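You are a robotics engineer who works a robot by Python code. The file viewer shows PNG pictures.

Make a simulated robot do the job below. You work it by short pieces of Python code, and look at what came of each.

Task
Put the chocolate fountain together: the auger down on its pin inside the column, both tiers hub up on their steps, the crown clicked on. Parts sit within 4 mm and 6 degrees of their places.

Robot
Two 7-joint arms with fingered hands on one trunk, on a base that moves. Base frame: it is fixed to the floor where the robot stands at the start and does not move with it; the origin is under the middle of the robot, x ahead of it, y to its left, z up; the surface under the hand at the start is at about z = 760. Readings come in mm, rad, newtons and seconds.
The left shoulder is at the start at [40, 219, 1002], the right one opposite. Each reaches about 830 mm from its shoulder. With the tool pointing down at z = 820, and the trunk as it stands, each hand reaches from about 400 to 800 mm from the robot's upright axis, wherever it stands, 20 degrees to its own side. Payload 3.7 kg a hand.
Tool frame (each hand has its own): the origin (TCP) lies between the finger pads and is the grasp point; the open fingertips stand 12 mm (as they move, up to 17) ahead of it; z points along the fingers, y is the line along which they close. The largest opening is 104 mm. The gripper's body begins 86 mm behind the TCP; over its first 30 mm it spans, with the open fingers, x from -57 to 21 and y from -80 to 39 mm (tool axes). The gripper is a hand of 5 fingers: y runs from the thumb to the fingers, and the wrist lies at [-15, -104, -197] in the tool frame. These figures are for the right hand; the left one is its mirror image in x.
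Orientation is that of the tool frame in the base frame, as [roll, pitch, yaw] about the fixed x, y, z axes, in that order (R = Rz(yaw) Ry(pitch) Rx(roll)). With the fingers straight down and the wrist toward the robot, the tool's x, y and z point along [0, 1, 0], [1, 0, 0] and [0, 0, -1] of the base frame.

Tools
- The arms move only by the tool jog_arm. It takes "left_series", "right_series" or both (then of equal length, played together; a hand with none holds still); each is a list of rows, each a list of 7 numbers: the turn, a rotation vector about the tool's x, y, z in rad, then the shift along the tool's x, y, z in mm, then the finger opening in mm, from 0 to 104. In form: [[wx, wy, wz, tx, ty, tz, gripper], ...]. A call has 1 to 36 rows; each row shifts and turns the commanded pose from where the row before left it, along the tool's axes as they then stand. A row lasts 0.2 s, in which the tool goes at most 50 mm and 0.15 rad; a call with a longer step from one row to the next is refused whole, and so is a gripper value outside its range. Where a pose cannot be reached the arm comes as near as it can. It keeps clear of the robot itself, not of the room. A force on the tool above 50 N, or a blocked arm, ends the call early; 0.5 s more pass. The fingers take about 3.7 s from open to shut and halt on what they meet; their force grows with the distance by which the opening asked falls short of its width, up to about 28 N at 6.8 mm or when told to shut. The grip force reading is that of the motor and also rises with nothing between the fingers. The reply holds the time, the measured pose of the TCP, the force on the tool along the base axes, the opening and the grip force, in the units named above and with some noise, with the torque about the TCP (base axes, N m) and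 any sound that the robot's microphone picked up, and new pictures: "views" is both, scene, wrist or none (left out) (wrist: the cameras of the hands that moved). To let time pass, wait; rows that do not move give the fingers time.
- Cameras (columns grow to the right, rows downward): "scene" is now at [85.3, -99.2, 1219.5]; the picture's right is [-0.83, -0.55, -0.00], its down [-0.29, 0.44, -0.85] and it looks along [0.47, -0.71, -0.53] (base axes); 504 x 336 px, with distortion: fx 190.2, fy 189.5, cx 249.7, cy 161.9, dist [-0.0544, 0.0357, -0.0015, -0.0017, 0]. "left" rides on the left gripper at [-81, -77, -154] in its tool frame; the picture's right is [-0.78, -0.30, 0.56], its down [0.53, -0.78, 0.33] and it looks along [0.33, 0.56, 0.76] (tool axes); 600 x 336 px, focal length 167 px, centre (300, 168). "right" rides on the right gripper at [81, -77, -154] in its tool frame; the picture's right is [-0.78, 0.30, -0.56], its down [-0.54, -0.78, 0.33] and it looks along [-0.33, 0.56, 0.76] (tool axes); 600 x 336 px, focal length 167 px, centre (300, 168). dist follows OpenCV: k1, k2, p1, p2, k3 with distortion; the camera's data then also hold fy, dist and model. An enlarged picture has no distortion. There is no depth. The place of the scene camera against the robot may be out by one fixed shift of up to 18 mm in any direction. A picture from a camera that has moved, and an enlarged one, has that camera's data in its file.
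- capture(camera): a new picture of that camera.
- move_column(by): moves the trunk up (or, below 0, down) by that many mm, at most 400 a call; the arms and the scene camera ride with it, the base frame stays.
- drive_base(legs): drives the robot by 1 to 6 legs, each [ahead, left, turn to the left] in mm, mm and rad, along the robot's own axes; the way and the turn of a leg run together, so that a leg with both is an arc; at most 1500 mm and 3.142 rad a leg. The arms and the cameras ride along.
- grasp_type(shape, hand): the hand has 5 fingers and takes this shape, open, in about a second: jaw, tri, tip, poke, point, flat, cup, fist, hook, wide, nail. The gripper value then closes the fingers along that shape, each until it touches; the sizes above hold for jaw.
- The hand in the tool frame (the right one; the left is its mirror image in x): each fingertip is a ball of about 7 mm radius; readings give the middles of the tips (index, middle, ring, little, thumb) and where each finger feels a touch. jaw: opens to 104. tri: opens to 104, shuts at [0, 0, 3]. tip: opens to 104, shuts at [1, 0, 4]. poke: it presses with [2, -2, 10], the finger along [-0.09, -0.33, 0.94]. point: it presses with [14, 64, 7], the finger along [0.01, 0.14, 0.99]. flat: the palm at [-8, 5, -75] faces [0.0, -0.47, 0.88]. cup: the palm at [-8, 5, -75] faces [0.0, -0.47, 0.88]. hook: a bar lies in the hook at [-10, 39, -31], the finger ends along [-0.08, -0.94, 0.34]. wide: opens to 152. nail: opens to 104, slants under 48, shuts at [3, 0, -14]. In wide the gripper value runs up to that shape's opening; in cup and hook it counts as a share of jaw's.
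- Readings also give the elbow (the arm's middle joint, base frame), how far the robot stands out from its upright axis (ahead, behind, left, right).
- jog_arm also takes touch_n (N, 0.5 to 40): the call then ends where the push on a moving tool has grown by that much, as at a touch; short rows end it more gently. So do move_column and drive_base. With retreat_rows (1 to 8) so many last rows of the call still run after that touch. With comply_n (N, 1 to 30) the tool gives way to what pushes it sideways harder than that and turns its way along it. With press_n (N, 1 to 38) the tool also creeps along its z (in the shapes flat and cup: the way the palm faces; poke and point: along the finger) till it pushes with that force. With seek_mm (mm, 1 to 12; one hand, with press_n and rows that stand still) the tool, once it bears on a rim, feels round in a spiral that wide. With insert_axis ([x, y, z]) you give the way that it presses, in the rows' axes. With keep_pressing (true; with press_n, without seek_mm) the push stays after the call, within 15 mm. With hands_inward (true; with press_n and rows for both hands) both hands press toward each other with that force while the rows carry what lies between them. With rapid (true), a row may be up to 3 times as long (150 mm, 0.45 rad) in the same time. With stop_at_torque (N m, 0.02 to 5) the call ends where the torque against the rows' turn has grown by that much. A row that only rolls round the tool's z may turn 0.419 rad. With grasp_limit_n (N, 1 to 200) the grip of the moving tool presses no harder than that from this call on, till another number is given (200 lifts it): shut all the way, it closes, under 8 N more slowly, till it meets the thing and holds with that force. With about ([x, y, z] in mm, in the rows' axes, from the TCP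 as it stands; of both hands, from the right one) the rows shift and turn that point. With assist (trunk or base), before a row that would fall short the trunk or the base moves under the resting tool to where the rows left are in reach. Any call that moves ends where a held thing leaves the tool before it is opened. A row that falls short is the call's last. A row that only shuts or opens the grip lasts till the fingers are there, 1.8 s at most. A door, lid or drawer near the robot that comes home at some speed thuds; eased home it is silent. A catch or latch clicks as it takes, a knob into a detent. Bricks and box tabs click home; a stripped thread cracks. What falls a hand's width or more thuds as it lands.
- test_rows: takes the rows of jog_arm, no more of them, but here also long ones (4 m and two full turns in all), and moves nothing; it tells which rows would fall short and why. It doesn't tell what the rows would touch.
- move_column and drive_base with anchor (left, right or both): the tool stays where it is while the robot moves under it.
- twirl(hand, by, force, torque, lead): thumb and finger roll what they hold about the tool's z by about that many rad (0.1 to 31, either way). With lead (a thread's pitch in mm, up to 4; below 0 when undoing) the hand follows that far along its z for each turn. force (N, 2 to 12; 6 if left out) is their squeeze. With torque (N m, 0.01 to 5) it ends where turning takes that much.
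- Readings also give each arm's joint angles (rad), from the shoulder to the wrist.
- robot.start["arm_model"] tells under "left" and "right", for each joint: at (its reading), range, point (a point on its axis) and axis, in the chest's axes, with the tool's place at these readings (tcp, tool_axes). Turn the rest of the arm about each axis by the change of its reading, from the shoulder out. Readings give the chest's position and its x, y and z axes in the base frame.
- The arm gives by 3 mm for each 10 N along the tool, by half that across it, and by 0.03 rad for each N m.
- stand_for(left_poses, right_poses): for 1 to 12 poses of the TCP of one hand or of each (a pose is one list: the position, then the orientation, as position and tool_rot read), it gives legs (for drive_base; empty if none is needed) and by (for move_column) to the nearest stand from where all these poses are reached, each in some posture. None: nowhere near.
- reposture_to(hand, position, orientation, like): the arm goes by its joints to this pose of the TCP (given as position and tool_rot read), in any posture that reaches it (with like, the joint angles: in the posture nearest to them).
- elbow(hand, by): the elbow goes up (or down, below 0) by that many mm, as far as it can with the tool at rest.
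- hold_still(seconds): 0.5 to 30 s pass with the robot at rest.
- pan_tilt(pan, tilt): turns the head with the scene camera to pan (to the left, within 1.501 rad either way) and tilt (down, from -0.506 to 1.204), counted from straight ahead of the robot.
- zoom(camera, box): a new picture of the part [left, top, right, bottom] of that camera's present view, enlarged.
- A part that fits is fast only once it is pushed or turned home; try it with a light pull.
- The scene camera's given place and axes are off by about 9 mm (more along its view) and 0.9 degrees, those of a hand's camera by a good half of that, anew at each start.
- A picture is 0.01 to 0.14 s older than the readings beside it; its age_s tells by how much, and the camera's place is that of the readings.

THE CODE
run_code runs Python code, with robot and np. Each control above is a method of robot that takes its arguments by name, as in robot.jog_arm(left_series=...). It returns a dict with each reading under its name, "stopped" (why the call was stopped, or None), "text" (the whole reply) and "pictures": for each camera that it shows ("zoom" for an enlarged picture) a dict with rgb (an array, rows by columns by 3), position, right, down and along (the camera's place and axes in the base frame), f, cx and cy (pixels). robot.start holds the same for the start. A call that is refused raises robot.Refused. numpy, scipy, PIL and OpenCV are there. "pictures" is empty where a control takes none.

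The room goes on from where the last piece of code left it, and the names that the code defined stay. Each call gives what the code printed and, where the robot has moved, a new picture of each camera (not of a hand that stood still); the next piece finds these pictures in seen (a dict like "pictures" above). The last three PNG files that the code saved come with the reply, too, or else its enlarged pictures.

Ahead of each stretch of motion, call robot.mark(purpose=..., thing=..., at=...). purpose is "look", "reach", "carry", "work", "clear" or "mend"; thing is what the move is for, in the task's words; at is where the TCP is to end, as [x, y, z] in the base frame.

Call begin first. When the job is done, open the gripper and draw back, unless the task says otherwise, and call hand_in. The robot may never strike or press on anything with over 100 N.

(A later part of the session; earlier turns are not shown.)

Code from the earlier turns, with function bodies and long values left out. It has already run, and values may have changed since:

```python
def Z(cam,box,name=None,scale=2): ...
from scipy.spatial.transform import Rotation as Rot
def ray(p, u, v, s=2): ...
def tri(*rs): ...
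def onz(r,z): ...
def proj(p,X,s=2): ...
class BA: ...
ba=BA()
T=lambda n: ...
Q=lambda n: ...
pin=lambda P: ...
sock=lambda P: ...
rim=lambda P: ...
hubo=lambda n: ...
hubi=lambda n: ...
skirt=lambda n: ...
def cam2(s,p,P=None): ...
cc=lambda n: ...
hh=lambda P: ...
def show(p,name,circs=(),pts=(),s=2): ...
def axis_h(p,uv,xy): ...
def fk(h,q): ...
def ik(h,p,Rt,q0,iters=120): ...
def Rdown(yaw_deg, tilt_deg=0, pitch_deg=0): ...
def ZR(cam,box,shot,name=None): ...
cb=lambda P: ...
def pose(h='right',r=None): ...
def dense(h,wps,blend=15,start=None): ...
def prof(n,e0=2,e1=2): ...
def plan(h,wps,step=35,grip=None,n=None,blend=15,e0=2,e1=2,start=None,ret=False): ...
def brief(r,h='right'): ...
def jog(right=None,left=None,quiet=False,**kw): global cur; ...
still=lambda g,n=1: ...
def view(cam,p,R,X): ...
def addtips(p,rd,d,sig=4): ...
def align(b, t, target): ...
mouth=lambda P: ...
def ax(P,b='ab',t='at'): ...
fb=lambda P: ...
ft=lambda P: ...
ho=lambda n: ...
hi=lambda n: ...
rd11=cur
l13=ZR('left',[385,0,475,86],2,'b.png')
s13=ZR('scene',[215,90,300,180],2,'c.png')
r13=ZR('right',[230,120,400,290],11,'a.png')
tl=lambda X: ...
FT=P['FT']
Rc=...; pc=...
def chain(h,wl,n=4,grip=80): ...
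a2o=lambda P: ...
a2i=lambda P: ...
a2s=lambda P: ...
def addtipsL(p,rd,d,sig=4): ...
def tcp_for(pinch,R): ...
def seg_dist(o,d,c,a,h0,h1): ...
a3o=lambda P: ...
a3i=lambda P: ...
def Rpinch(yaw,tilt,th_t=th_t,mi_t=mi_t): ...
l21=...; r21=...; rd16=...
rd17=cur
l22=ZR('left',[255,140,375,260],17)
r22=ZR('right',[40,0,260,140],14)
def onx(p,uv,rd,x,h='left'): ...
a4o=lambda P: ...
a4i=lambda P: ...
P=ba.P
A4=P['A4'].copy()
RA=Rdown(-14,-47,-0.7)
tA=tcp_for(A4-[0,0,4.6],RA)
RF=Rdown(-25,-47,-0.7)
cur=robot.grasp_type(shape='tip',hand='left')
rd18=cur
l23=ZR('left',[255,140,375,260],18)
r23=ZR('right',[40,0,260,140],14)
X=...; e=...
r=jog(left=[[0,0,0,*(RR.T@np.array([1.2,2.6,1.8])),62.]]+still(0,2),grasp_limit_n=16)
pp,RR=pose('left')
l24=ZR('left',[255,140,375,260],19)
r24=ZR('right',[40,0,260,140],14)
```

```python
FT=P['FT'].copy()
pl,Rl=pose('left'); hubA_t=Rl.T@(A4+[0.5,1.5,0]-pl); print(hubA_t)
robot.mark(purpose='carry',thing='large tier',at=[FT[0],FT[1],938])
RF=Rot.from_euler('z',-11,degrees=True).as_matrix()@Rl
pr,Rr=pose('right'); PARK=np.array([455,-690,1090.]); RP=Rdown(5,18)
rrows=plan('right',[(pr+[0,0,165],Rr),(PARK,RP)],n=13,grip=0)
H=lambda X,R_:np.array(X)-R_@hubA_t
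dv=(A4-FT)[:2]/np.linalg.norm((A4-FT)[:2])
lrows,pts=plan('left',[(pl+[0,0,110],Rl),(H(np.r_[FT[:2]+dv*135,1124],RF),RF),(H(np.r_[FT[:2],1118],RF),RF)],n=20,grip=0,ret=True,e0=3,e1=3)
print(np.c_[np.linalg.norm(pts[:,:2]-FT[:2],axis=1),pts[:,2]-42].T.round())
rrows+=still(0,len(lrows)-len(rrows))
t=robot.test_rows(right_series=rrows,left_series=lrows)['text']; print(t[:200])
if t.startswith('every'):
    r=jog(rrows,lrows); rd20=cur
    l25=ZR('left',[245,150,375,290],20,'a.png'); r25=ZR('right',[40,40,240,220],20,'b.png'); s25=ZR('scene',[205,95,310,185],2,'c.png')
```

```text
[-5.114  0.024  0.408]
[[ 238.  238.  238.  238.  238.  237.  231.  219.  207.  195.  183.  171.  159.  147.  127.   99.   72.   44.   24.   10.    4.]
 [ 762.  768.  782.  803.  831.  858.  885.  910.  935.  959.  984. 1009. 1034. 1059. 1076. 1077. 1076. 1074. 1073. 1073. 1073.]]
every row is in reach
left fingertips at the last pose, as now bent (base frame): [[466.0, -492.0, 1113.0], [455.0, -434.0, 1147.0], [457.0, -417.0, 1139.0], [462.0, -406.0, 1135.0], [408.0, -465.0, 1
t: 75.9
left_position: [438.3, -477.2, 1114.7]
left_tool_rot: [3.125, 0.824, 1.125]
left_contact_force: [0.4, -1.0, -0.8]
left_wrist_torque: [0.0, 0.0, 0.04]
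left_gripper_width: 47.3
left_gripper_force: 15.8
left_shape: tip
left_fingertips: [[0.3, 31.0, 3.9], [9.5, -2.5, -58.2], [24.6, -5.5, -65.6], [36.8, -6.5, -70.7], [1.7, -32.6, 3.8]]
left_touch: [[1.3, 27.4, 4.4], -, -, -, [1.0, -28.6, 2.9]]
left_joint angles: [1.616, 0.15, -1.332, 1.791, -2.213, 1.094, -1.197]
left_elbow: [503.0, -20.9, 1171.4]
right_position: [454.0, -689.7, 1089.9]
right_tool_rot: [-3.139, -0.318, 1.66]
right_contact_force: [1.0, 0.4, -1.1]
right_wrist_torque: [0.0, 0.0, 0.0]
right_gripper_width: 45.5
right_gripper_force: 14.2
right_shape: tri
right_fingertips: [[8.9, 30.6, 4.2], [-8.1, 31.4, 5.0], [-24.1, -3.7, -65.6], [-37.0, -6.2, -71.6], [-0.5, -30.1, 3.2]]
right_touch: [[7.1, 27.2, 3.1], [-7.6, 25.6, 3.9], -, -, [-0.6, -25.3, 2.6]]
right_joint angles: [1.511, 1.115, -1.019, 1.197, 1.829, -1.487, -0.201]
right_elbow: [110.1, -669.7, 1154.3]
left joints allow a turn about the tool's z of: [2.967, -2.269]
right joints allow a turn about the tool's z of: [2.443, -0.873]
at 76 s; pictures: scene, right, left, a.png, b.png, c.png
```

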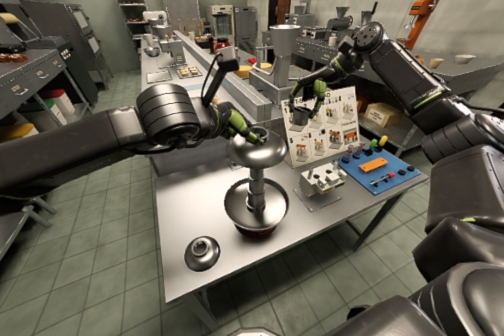

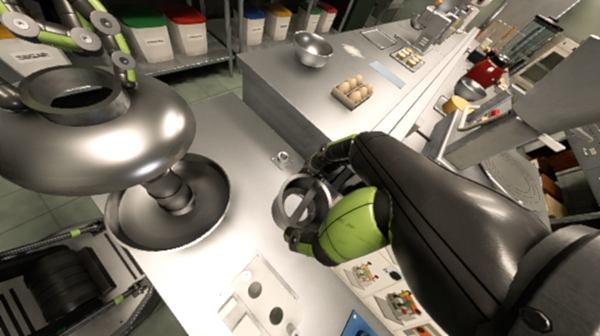

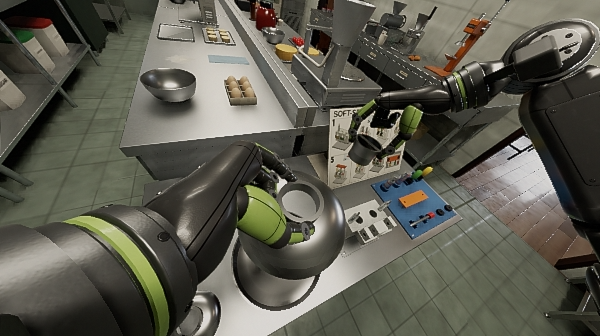

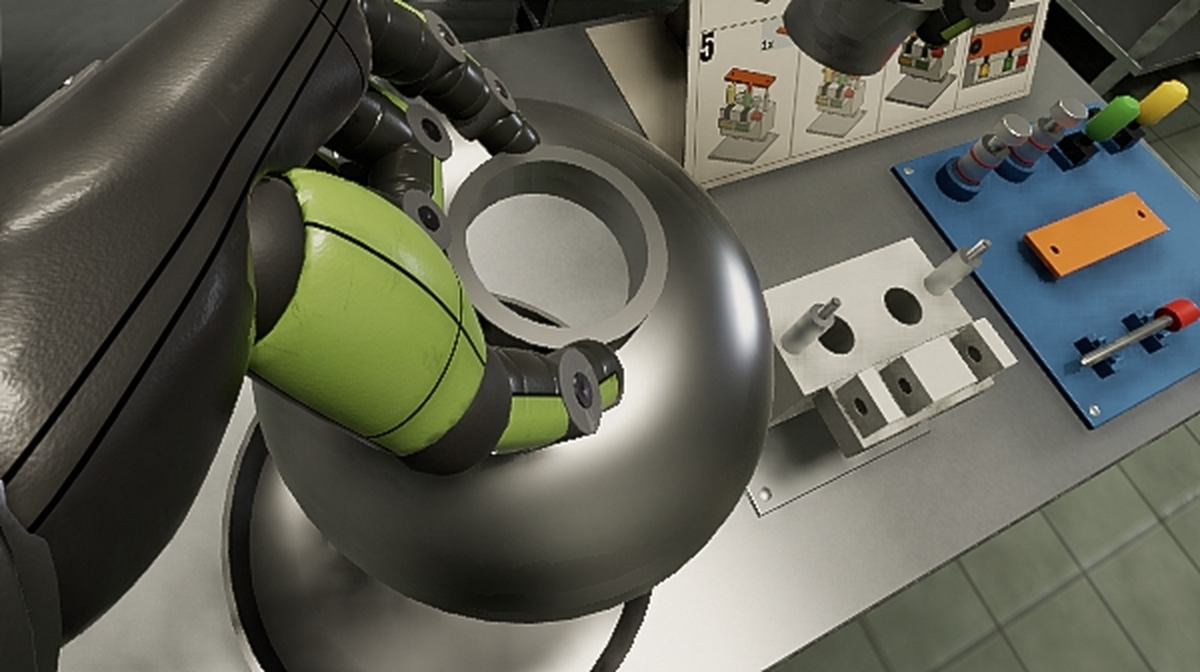

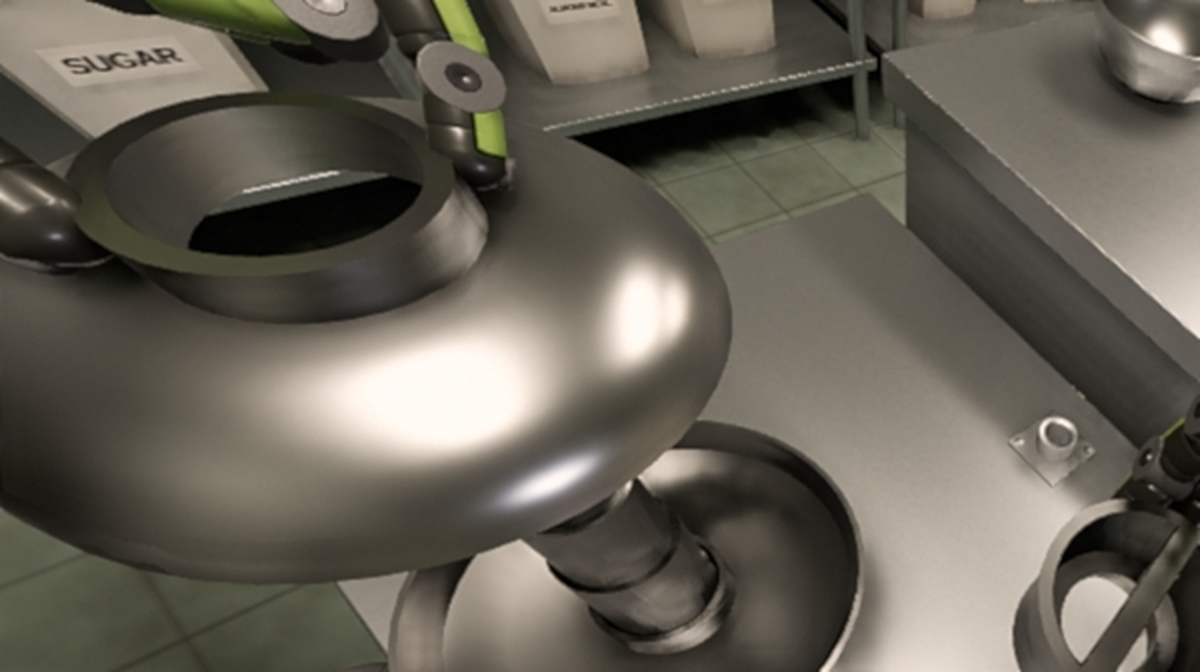

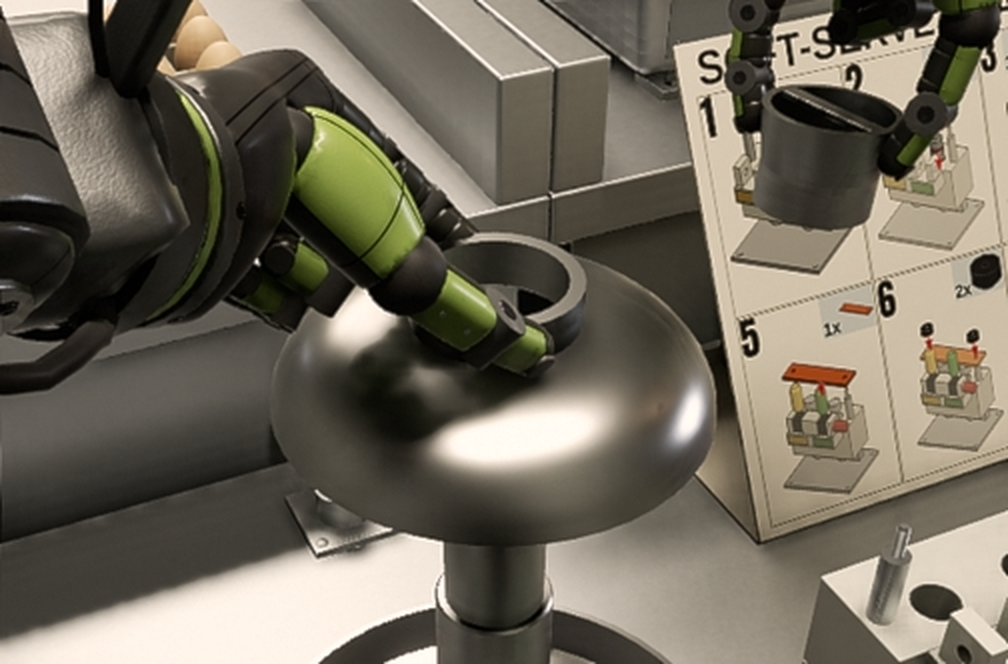

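```python
def axv(v): a=np.array([v[0],v[1],1.]); return a/np.linalg.norm(a)
def held(n,t):
    o=lambda P:(P[n][:3],P[t][3],axv(P[n][3:])); i=lambda P:(P[n][:3],P[t][4],axv(P[n][3:]))
    s=lambda P:(P[n][:3]-axv(P[n][3:])*(P[t][2]-P['T'][0]-1),P[t][5],axv(P[n][3:]))
    return o,i,s
ba.add('H1',[437,-479,1118,0,0]); o_,i_,s_=held('H1','A')
ba.circ(l25,o_,[(550,143),(668,255),(560,349)],sig=2);ba.circ(l25,i_,[(548,160),(648,252),(563,327),(465,238)],sig=2);ba.circ(l25,s_,[(540,623),(774,365),(700,552),(330,545)],sig=2)
ba.circ(r25,o_,[(67,188),(275,92),(454,175),(232,276)],sig=2);ba.circ(r25,i_,[(105,185),(275,107),(424,175),(240,254)],sig=2);ba.circ(r25,s_,[(290,583),(733,325),(620,487)],sig=2)
ba.circ(s25,o_,[(587,283),(500,232)]);ba.circ(s25,i_,[(570,283),(500,241)]);ba.circ(s25,s_,[(271,405),(716,405),(495,545)])
ba.pt(l25,Q('sp1'),(766,494));ba.pt(l25,T('sg'),(703,190),sig=4);ba.circ(l25,rim,[(222,545),(654,595)],sig=2)
ba.pt(r25,Q('screw'),(1020,442));ba.pt(r25,Q('pl3'),(1053,487));ba.circ(r25,rim,[(866,570),(387,640)],sig=2)
ba.solve(verbose=0);P=ba.P
print({k:P[k] for k in ('H1','FT','F','shot_left_20','shot_right_20')})
for o in ba.obs[-15:]: print(o[5],ba.res1(o,P,{}))
```

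```text
{'H1': array([ 437.985, -479.4  , 1118.136,   -0.019,   -0.008]), 'FT': array([ 436.495, -478.806, 1030.168]), 'F': array([ 436.118, -477.935]), 'shot_left_20': array([ 0.002, -0.002, -0.001,  0.291,  0.023,  0.388]), 'shot_right_20': array([ 0.001, -0.   , -0.   , -0.214,  0.153,  0.427])}
 [ 0.177  0.096 -0.409]
 [-0.243  0.166 -0.25  -0.133]
 [-0.003  0.379 -0.785  0.973]
 [-1.022 -0.252 -0.13  -0.163]
 [ 1.416 -0.233  0.142 -1.206]
 [ 0.064 -0.329  0.824]
 [0.434 0.131]
 [ 0.268 -0.304]
 [-1.221 -1.318  0.384]
 [-48.174 -94.187]
 [-4.384  1.797]
 [ 0.133 -4.572]
 [-0.495 -0.14 ]
 [ 0.558 -0.403]
 [1.01  0.214]
at 76 s; pictures: none, as the robot has not moved
```

```python
ba.obs=[o for o in ba.obs if np.abs(ba.res1(o,P,{})).max()<20]; ba.pt(l25,Q('sp2'),(766,494))
ba.solve(verbose=0);P=ba.P; FT=P['FT'].copy(); print(P['H1'],FT,ba.res1(ba.obs[-1],P,{}))
def alignL(c,a,target,h='left'):
    p,R=pose(h); Q_=Rot.from_rotvec(np.cross(a,[0,0,1.])).as_matrix()
    return np.array(target)+Q_@(p-c),Q_@R
pa,Ra=alignL(P['H1'][:3],axv(P['H1'][3:]),np.r_[FT[:2],FT[2]+22])
r=jog(left=plan('left',[(pa,Ra)],step=16,grip=0,e0=1,e1=2)); rd21=cur
l26=ZR('left',[255,150,375,290],21,'a.png'); r26=ZR('right',[40,80,240,230],20,'b.png'); s26=ZR('scene',[220,130,295,200],2,'c.png')
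```

```text
[ 437.481 -479.4   1118.386   -0.016   -0.009] [ 436.513 -479.163 1030.07 ] [ 0.201 -0.328]
t: 77.4
left_position: [438.0, -476.3, 1050.0]
left_tool_rot: [3.136, 0.838, 1.132]
left_contact_force: [0.0, -0.2, -1.9]
left_wrist_torque: [0.02, -0.02, -0.01]
left_gripper_width: 47.3
left_gripper_force: 16.1
left_shape: tip
left_fingertips: [[0.3, 31.0, 3.9], [9.5, -2.5, -58.2], [24.6, -5.5, -65.6], [36.8, -6.5, -70.7], [1.7, -32.6, 3.8]]
left_touch: [[1.7, 27.0, 3.3], -, -, -, [0.7, -28.3, 3.3]]
left_joint angles: [1.482, 0.171, -1.415, 1.833, -2.384, 1.028, -1.133]
left_elbow: [504.6, -11.6, 1128.4]
right_position: [453.9, -689.8, 1089.9]
right_tool_rot: [-3.139, -0.318, 1.66]
right_contact_force: [0.6, -0.6, -0.4]
right_wrist_torque: [-0.01, 0.02, -0.03]
right_gripper_width: 45.5
right_gripper_force: 14.6
right_shape: tri
right_fingertips: [[8.9, 30.6, 4.2], [-8.1, 31.4, 5.0], [-24.1, -3.7, -65.6], [-37.0, -6.2, -71.6], [0.5, -30.8, 2.8]]
right_touch: [[6.4, 26.1, 2.7], [-8.1, 26.3, 3.8], -, -, [0.2, -26.3, 2.6]]
right_joint angles: [1.511, 1.115, -1.019, 1.197, 1.829, -1.487, -0.201]
right_elbow: [110.1, -669.7, 1154.3]
left joints allow a turn about the tool's z of: [3.316, -5.061]
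at 77 s; pictures: scene, left, a.png, b.png, c.png
```

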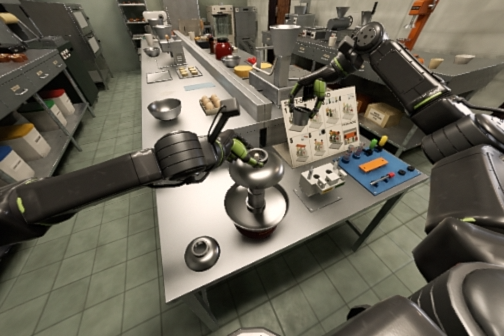

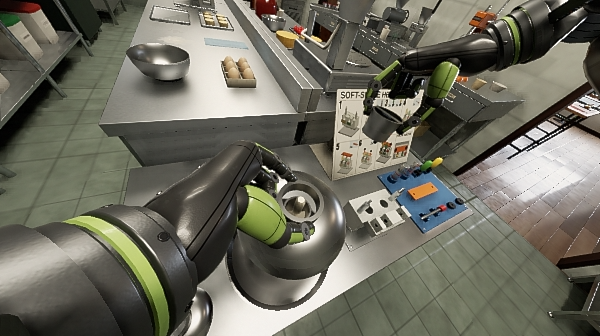

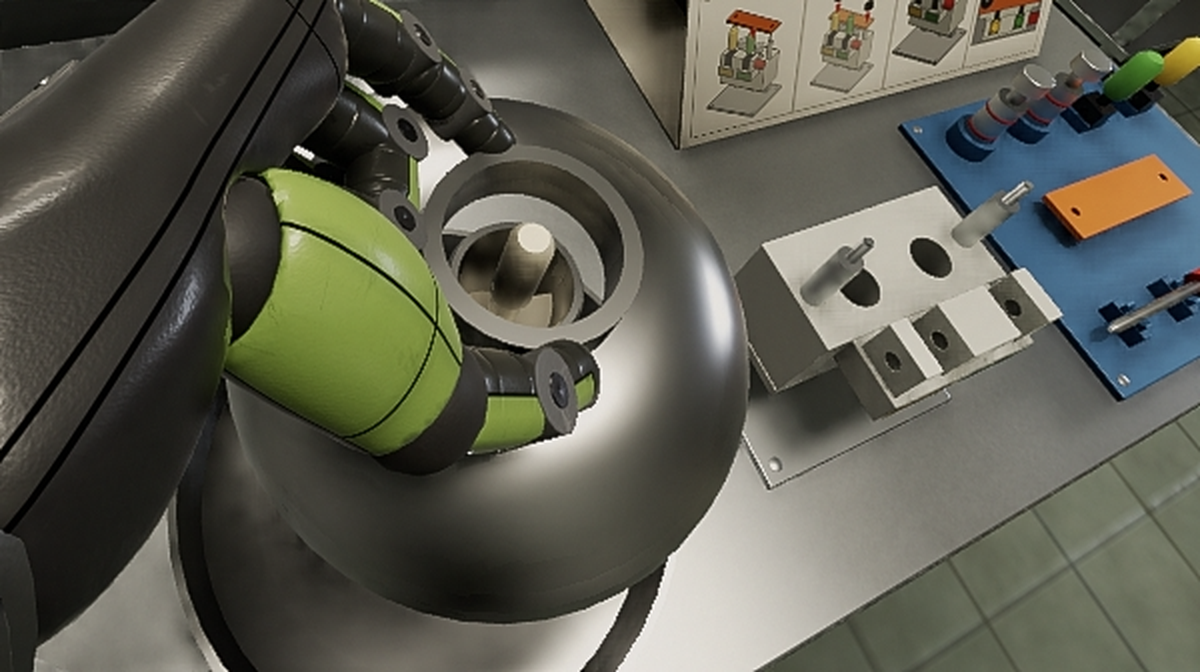

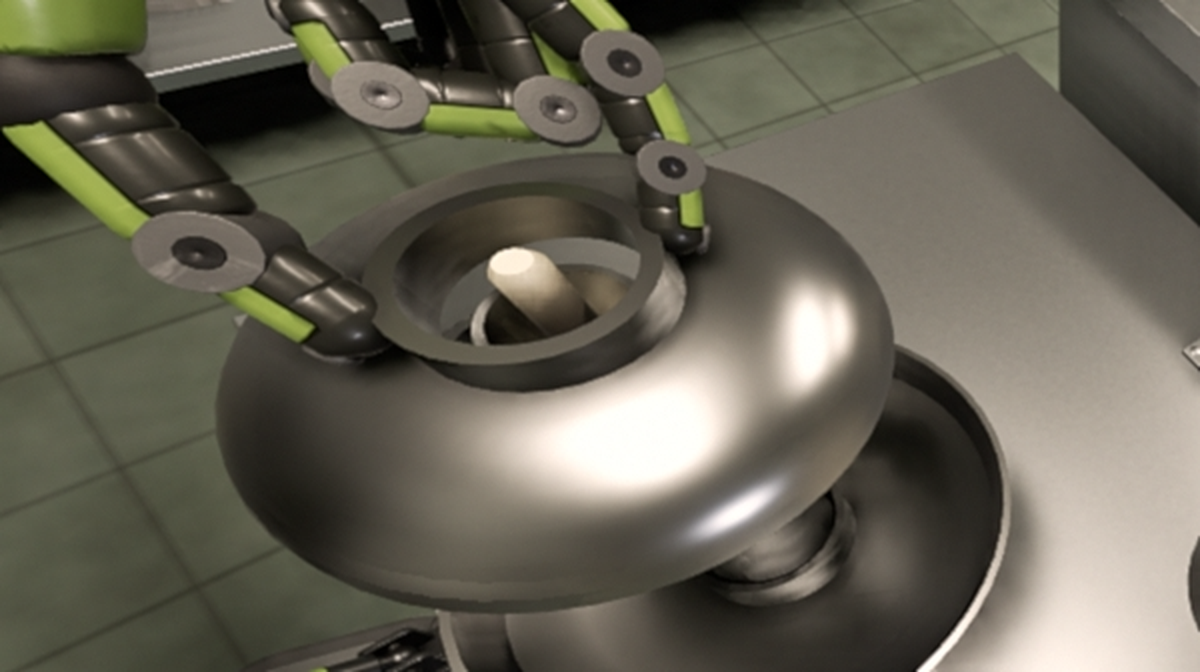

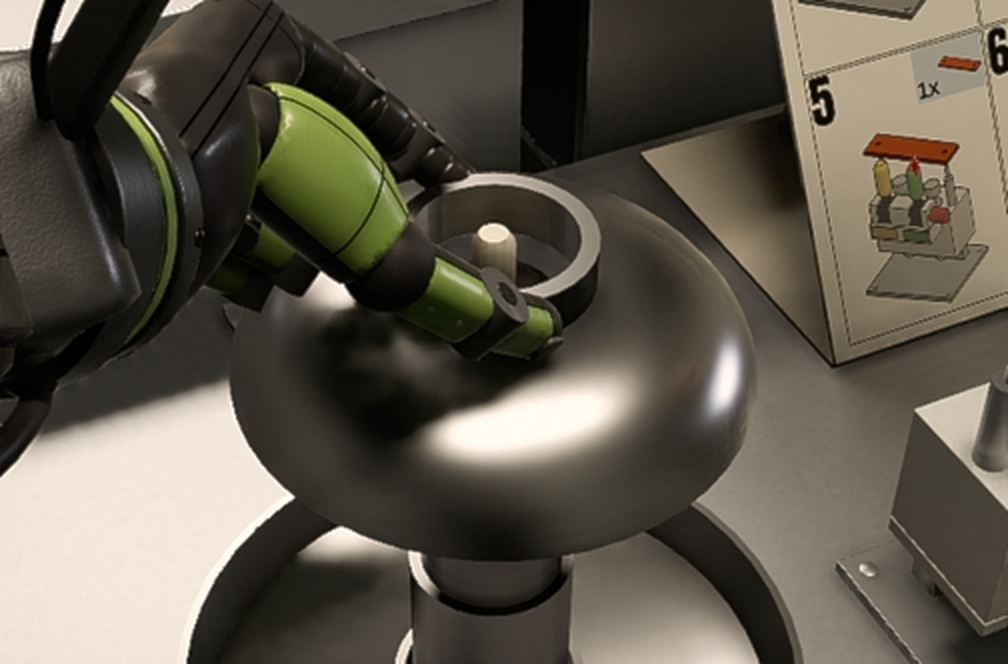

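```python
ba.add('H2',[437,-479,1053,0,0]); o_,i_,s_=held('H2','A'); ba.add('AT',[437.5,-479.5,1053])
ba.circ(l26,o_,[(526,143),(644,255),(536,349)],sig=2);ba.circ(l26,i_,[(524,160),(624,252),(539,327),(441,238)],sig=2);ba.circ(l26,s_,[(516,623),(750,365),(676,548)],sig=2)
ba.circ(r26,o_,[(361,285),(535,181),(663,255),(490,364)],sig=2);ba.circ(r26,i_,[(394,283),(535,195),(641,256),(497,346)],sig=2);ba.circ(r26,s_,[(490,613),(895,345),(740,555)],sig=2)
ba.circ(s26,o_,[(601,242),(497,172)]);ba.circ(s26,i_,[(582,240),(497,184)]);ba.circ(s26,s_,[(230,380),(758,385),(495,560)])
ba.pt(l26,Q('AT'),(534,238));ba.pt(r26,Q('AT'),(511,262));ba.pt(s26,Q('AT'),(493,233))
ba.pt(l13,Q('AT'),(512,457));ba.pt(s13,Q('AT'),(501,476))
ba.circ(l26,mouth,[(457,280),(575,290),(490,231)],sig=2);ba.circ(r26,mouth,[(486,325)],sig=2);ba.pt(l26,Q('sp2'),(775,464));ba.pt(l26,T('sg'),(679,149),sig=3)
ba.solve(verbose=0);P=ba.P
print({k:P[k] for k in ('H2','AT','FT','F','shot_left_21','shot_right_20')})
for o in ba.obs[-18:]: print(o[5],ba.res1(o,P,{}))
```

```text
{'H2': array([ 437.19 , -479.547, 1052.202,   -0.009,   -0.001]), 'AT': array([ 436.776, -478.259, 1053.99 ]), 'FT': array([ 436.438, -478.733, 1030.463]), 'F': array([ 436.134, -478.066]), 'shot_left_21': array([-0.001,  0.001, -0.001,  0.534,  0.777,  0.039]), 'shot_right_20': array([ 0.001, -0.   , -0.   , -0.074,  0.148,  0.597])}
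 [ 0.109  0.013 -0.303]
 [-0.316  0.004 -0.199  0.355]
 [ 0.783  1.258 -1.256]
 [ 0.51   0.257 -0.502 -0.274]
 [-0.35   0.786  0.986  0.271]
 [-0.382 -0.739  1.532]
 [0.063 0.186]
 [ 0.443 -0.2  ]
 [-0.54  -0.727  0.594]
 [-0.406 -0.065]
 [ 0.58 -0.57]
 [0.109 0.495]
 [1.142 0.149]
 [ 0.071 -0.315]
 [0.763 0.468 0.62 ]
 [0.582]
 [ 0.759 -0.111]
 [-0.172 -0.417]
at 77 s; pictures: none, as the robot has not moved
```

```python
pa,Ra=alignL(P['H2'][:3],axv(P['H2'][3:]*0.7),np.r_[P['FT'][:2],1044])
pe=pa+np.r_[(P['F']-P['FT'][:2])*0.5,937-1044]
rows=plan('left',[(pa,Ra),(pe,)],step=6,grip=0,blend=2,e0=1,e1=3)
r=jog(left=rows,touch_n=5); rd22=cur; print(len(rows),pe)
l27=ZR('left',[255,120,375,290],22,'a.png'); r27=ZR('right',[60,100,240,250],20,'b.png'); s27=ZR('scene',[215,145,295,225],2,'c.png')
```

```text
t: 82.9
left_position: [437.3, -476.9, 941.9]
left_tool_rot: [3.137, 0.846, 1.132]
left_contact_force: [-0.7, 1.0, 0.7]
left_wrist_torque: [0.04, -0.05, -0.01]
left_gripper_width: 47.8
left_gripper_force: 16.0
left_shape: tip
left_fingertips: [[0.3, 31.0, 3.9], [9.5, -2.5, -58.2], [24.6, -5.5, -65.6], [36.8, -6.5, -70.7], [1.7, -32.6, 3.8]]
left_touch: [[0.8, 27.7, 4.7], -, -, -, [1.0, -27.8, 3.8]]
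left_joint angles: [1.253, 0.187, -1.534, 1.796, -2.67, 0.902, -1.079]
left_elbow: [492.6, -3.0, 1053.1]
right_position: [454.0, -689.6, 1089.8]
right_tool_rot: [-3.139, -0.318, 1.66]
right_contact_force: [0.7, -0.9, -0.7]
right_wrist_torque: [-0.01, 0.03, -0.02]
right_gripper_width: 44.7
right_gripper_force: 13.7
right_shape: tri
right_fingertips: [[7.9, 31.0, 4.6], [-9.1, 31.1, 3.4], [-24.1, -3.7, -65.6], [-37.0, -6.2, -71.6], [-1.6, -31.3, 3.2]]
right_touch: [[6.5, 26.7, 3.0], [-8.0, 26.2, 4.0], -, -, [0.0, -25.5, 1.9]]
right_joint angles: [1.51, 1.114, -1.019, 1.196, 1.829, -1.487, -0.202]
right_elbow: [110.1, -669.7, 1154.3]
left joints allow a turn about the tool's z of: [3.142, -5.411]
stopped in row 22 (left hand): the force on the tool changed by as much as was asked; the commanded pose now lies on the row's line, as far along as the tool got
22 [ 437.082 -475.154  934.791]
at 83 s; pictures: scene, left, a.png, b.png, c.png
```

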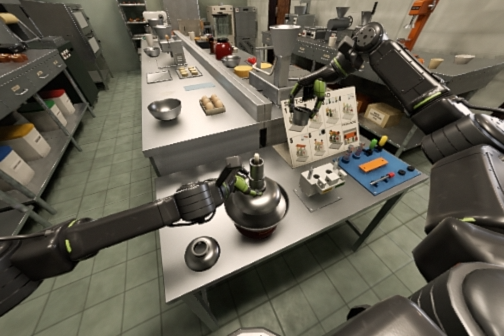

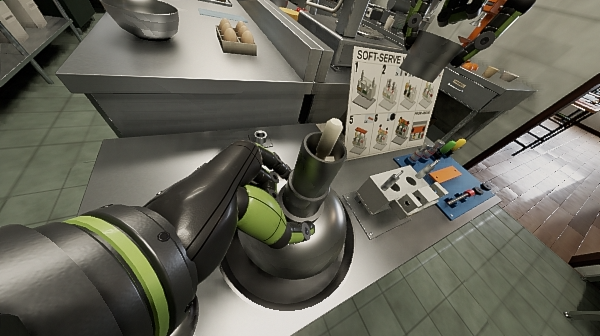

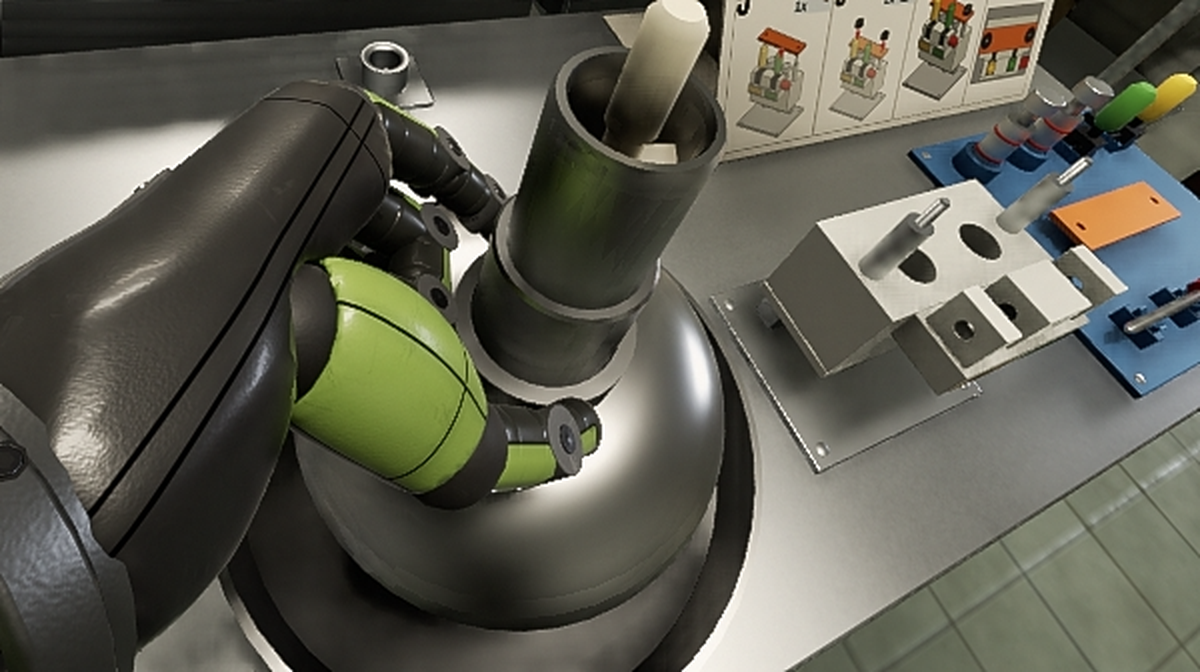

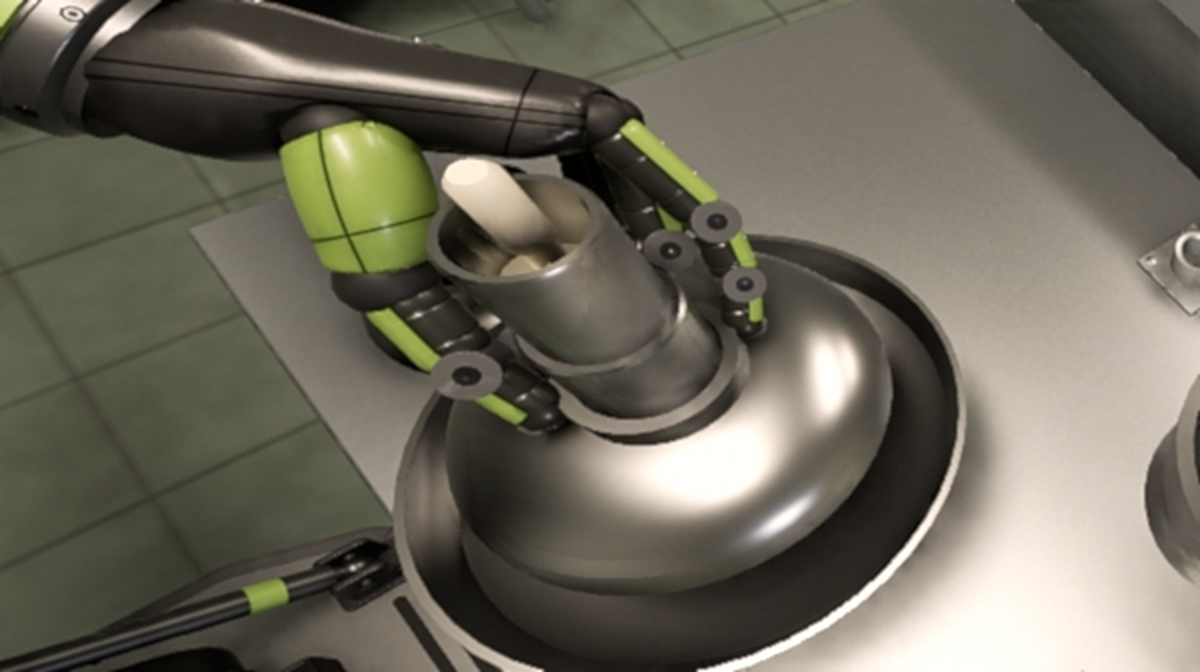

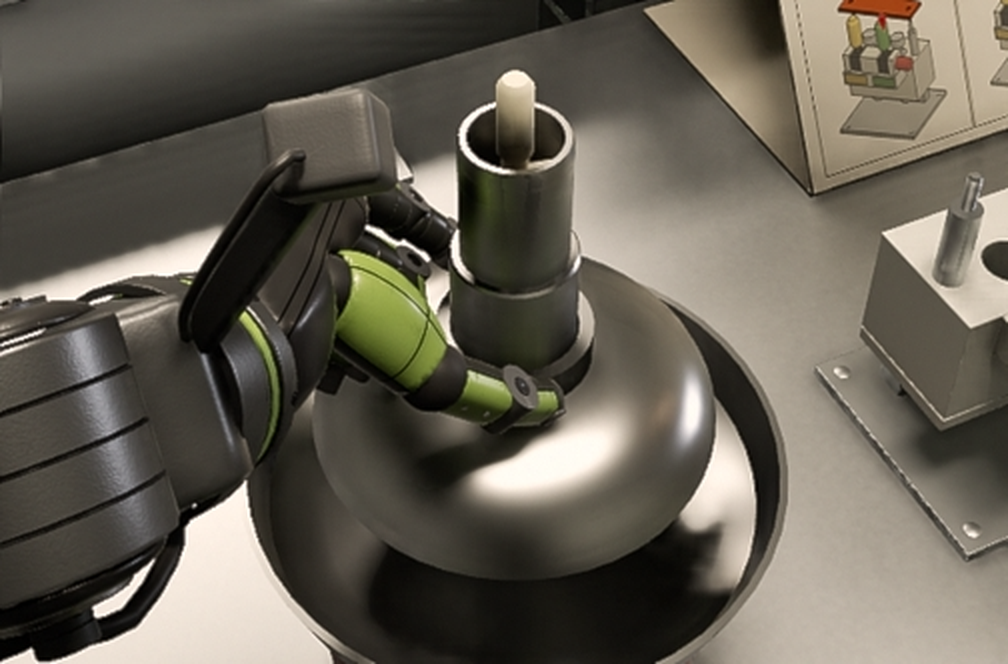

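```python
ba.add('H3',[437,-479,944,0,0]); o_,i_,s_=held('H3','A')
ba.circ(l27,o_,[(636,335),(545,405)],sig=2);ba.circ(l27,i_,[(545,387)],sig=2);ba.circ(l27,s_,[(525,630),(724,420),(663,568)],sig=2)
ba.circ(r27,o_,[(740,360),(625,436)],sig=2);ba.circ(r27,i_,[(628,420),(723,360)],sig=2);ba.circ(r27,s_,[(625,594),(892,385),(446,455)],sig=2)
ba.circ(s27,s_,[(313,425),(717,415),(515,580)]);ba.circ(s27,o_,[(595,322)])
ba.pt(l27,Q('sp2'),(821,449));ba.pt(l27,Q('sp1'),(728,306))
ba.add('FT2',P['FT'].copy()); mouth2=lambda P:(P['FT2'],P['Cin'][0])
ba.circ(l27,mouth2,[(567,90),(717,128),(668,164)],sig=2);ba.circ(r27,mouth2,[(439,240),(590,215),(497,278)],sig=2);ba.circ(s27,mouth2,[(467,137),(566,137),(516,170)],sig=2)
ba.solve(verbose=0);P=ba.P
print({k:P[k] for k in ('H3','FT2','FT','F','B')},'hub bottom',P['H3'][2]-P['Ah'][1],'step edge',P['FT2'][2]-(P['Ctop'][0]-P['Cs1'][0]))
B=P['B'].copy()
pl,Rl=pose('left')
for yb in (-25,-40,-55):
    RB=Rdown(yb,-45,-0.7); tB=tcp_for(B[:3]-[0,0,5.5],RB)
    print(yb,robot.test_rows(left_series=chain('left',[(pl+[30,80,25],Rl),(tB+[0,0,100],RB),(tB,RB),(tB+[0,0,100],RB),(np.r_[FT[:2],1120],RF),(np.r_[FT[:2],995],RF)]))['text'][:250].split('\n')[0])
    q,e,m=ik('left',Rc.T@(tB-pc),Rc.T@RB,cur['left_joint angles'],80); pts=fk('left',q)[2]@Rc.T+pc; print(q,m,pts[3],pts[5])
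s28=ZR('scene',[170,225,240,280],2); show(s28,'a.png',[hubo('B')(P),skirt('B')(P)])
```

```text
{'H3': array([ 436.176, -478.595,  943.667,    0.006,   -0.003]), 'FT2': array([ 435.866, -478.693, 1031.127]), 'FT': array([ 436.371, -478.814, 1030.539]), 'F': array([ 436.044, -478.099]), 'B': array([ 462.447, -273.563,  801.759,   24.806,   19.546,   54.773])} hub bottom 926.1463854154725 step edge 926.2996214938322
-25 every row is in reach
[ 0.179  0.502 -0.692  2.031 -2.6    0.83  -2.156] 0.26191319256191736 [306.259 170.03  873.921] [430.708 -90.612 926.193]
-40 every row is in reach
[ 0.782  0.765 -1.358  1.896 -2.226  0.442 -2.107] 0.6173480466807806 [429.4   195.3   981.518] [479.14  -88.641 926.193]
-55 every row is in reach
[ 1.554  0.54  -2.346  1.723 -2.252 -0.197 -1.685] 0.21958109948460747 [ 511.221  109.542 1131.934] [526.43  -99.268 926.187]
at 83 s; pictures: scene, a.png
```

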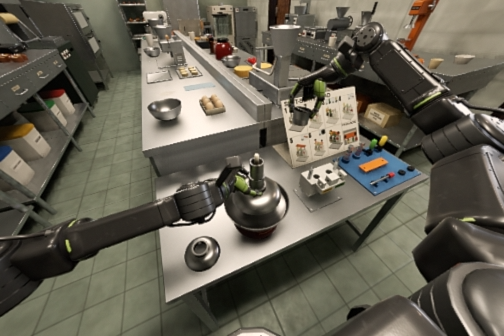

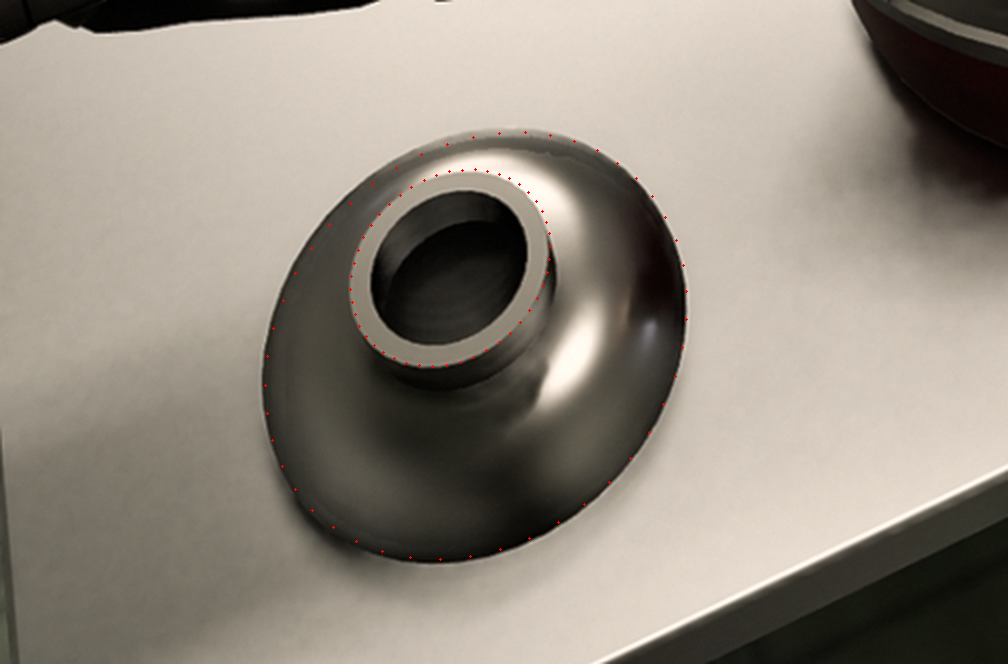

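```python
pl,Rl=pose('left'); side=np.array([np.sin(np.radians(25)),np.cos(np.radians(25)),0])
robot.mark(purpose='clear',thing='large tier',at=list(pl+side*65+[0,0,15]))
r=jog(left=still(60,1),quiet=True); print(r['left_gripper_width'],r['left_contact_force'],r.get('left_touch'),r['stopped'])
RB=Rdown(-38,-46,-0.7); tB=tcp_for(B[:3]-[0,0,5.5],RB)
robot.mark(purpose='reach',thing='small tier',at=list(tB))
rows,pts=plan('left',[(pl+side*60+[0,0,15],Rl),(np.r_[tB[:2]+[0,-15],935],RB),(tB+[0,0,30],RB)],step=32,grip=62,e0=3,e1=2,blend=12,ret=True)
print(pts.T.round())
t=robot.test_rows(left_series=rows)['text']; print(t[:80])
if t.startswith('every'):
    r=jog(left=rows); rd23=cur
    pp,RR=pose('left'); tips=np.array(cur['left_fingertips'])@RR.T+pp
    l28=ZR('left',[225,150,365,290],23); show(l28,'a.png',[hubo('B')(P),skirt('B')(P)]); s29=ZR('scene',[160,205,250,280],2); show(s29,'b.png',[hubo('B')(P)],[tips[0],tips[4]])
```

```text
60.4 [-1.2, 0.1, 0.6] None None
[[ 437.  440.  447.  456.  463.  463.  463.  464.  464.  464.  464.  464.  464.]
 [-477. -470. -456. -435. -404. -373. -342. -311. -286. -281. -276. -273. -272.]
 [ 941.  943.  947.  953.  954.  949.  944.  939.  922.  891.  860.  839.  829.]]
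every row is in reach
left fingertips at the last pose, as now bent (base frame)
t: 87.0
left_position: [463.3, -269.2, 828.2]
left_tool_rot: [3.12, 0.8, 0.89]
left_contact_force: [0.2, 0.1, -0.5]
left_wrist_torque: [0.01, 0.01, 0.02]
left_gripper_width: 60.9
left_gripper_force: 0.1
left_shape: tip
left_fingertips: [[-0.1, 37.0, 4.3], [8.7, -4.3, -47.2], [24.9, -7.2, -54.9], [37.0, -7.5, -62.2], [-0.3, -38.5, 3.0]]
left_joint angles: [1.11, 0.82, -1.707, 1.988, -2.543, 0.332, -1.564]
left_elbow: [462.5, 194.0, 1048.4]
right_position: [453.9, -689.7, 1089.9]
right_tool_rot: [-3.139, -0.318, 1.66]
right_contact_force: [-0.9, 0.5, -0.3]
right_wrist_torque: [0.0, 0.04, -0.02]
right_gripper_width: 45.1
right_gripper_force: 13.6
right_shape: tri
right_fingertips: [[7.9, 31.0, 4.6], [-8.8, 29.5, 3.8], [-24.1, -3.7, -65.6], [-37.0, -6.2, -71.6], [-0.2, -31.2, 2.5]]
right_touch: [[5.9, 27.4, 3.4], [-8.2, 26.5, 3.7], -, -, [-0.2, -26.0, 2.2]]
right_joint angles: [1.51, 1.115, -1.019, 1.19, 1.829, -1.487, -0.206]
right_elbow: [110.1, -669.7, 1154.3]
left joints allow a turn about the tool's z of: [2.443, -6.283]
at 87 s; pictures: scene, left, a.png, b.png
```

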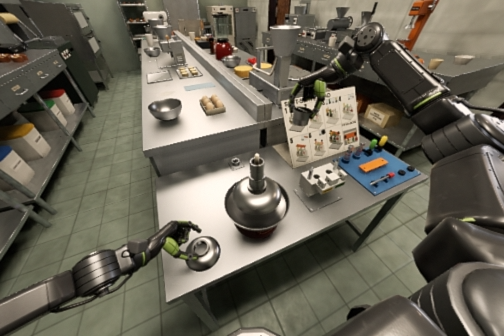

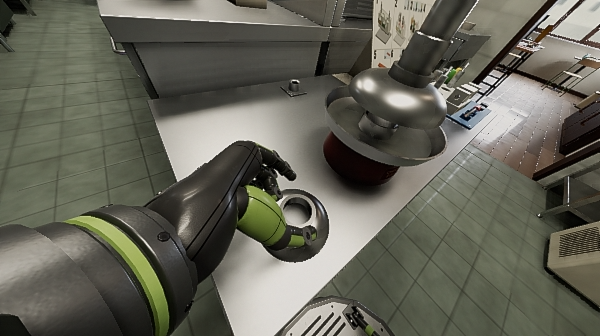

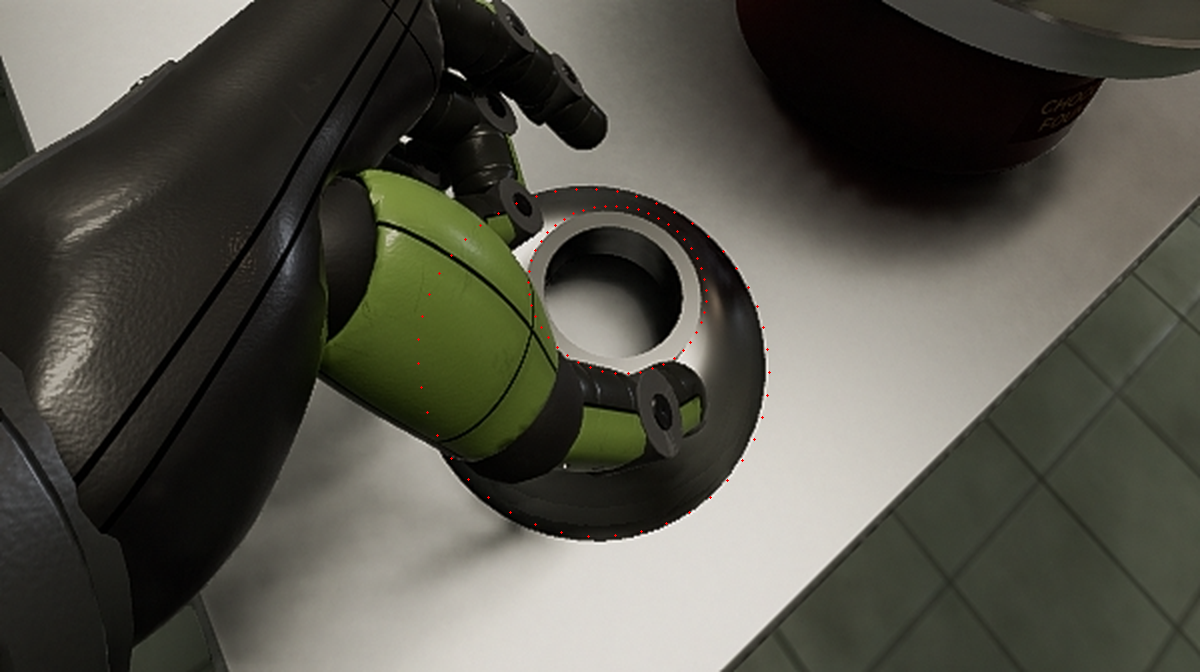

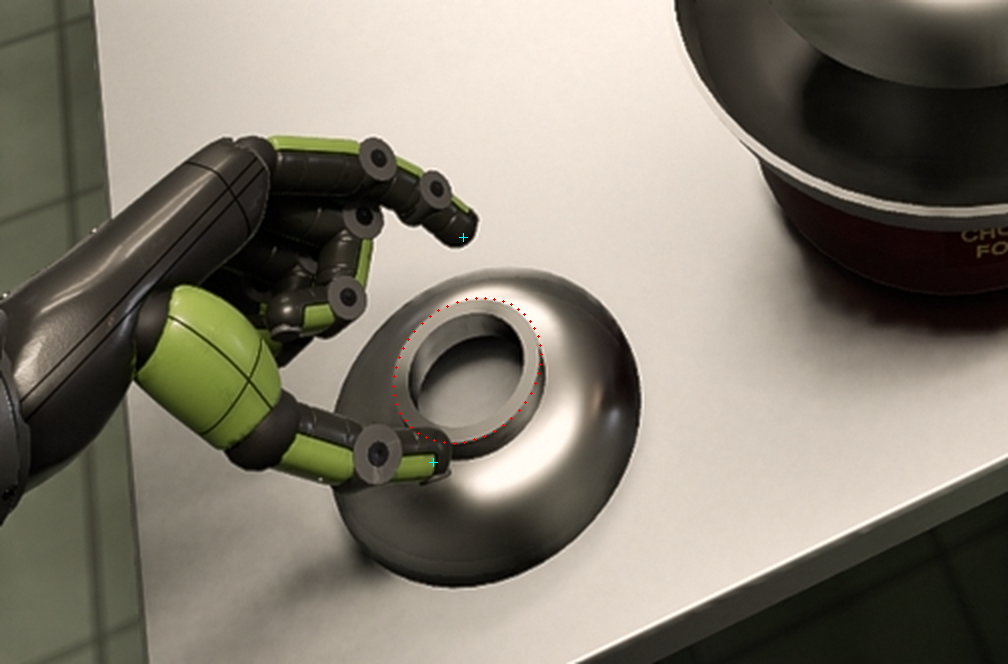

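```python
ba.circ(l28,hubo('B'),[(610,210),(701,298),(528,285)],sig=2);ba.circ(l28,hubi('B'),[(610,226),(683,296),(617,359),(544,287)],sig=2);ba.circ(l28,skirt('B'),[(767,365),(597,542)],sig=2)
ba.solve(verbose=0);P=ba.P; B=P['B'].copy(); print(B,P['shot_left_23'])
sideB=np.array([np.sin(np.radians(38)),np.cos(np.radians(38)),0])
tB=tcp_for(B[:3]-[0,0,6]+sideB*1.0,RB)
r=jog(left=plan('left',[(tB,RB)],step=12,grip=58,e0=1,e1=2),quiet=True); rd24=cur
pp,RR=pose('left'); print(pp-tB,r['left_contact_force'],r.get('left_touch'),(np.array(cur['left_fingertips'])@RR.T+pp-B[:3])[[0,4]])
l29=ZR('left',[255,140,375,260],24); show(l29,'a.png',[hubo('B')(P)]); s30=ZR('scene',[170,220,240,280],2,'b.png')
```

```text
[ 462.588 -273.462  801.467   24.765   19.554   54.834] [ 0.001  0.001 -0.     0.468 -0.839  0.085]
[ 0.756 -2.314  1.741] [0.1, 0.6, 0.4] None [[ 29.677 -24.1    -4.664]
 [-27.696  22.182  -4.592]]
at 88 s; pictures: scene, left, a.png, b.png
```

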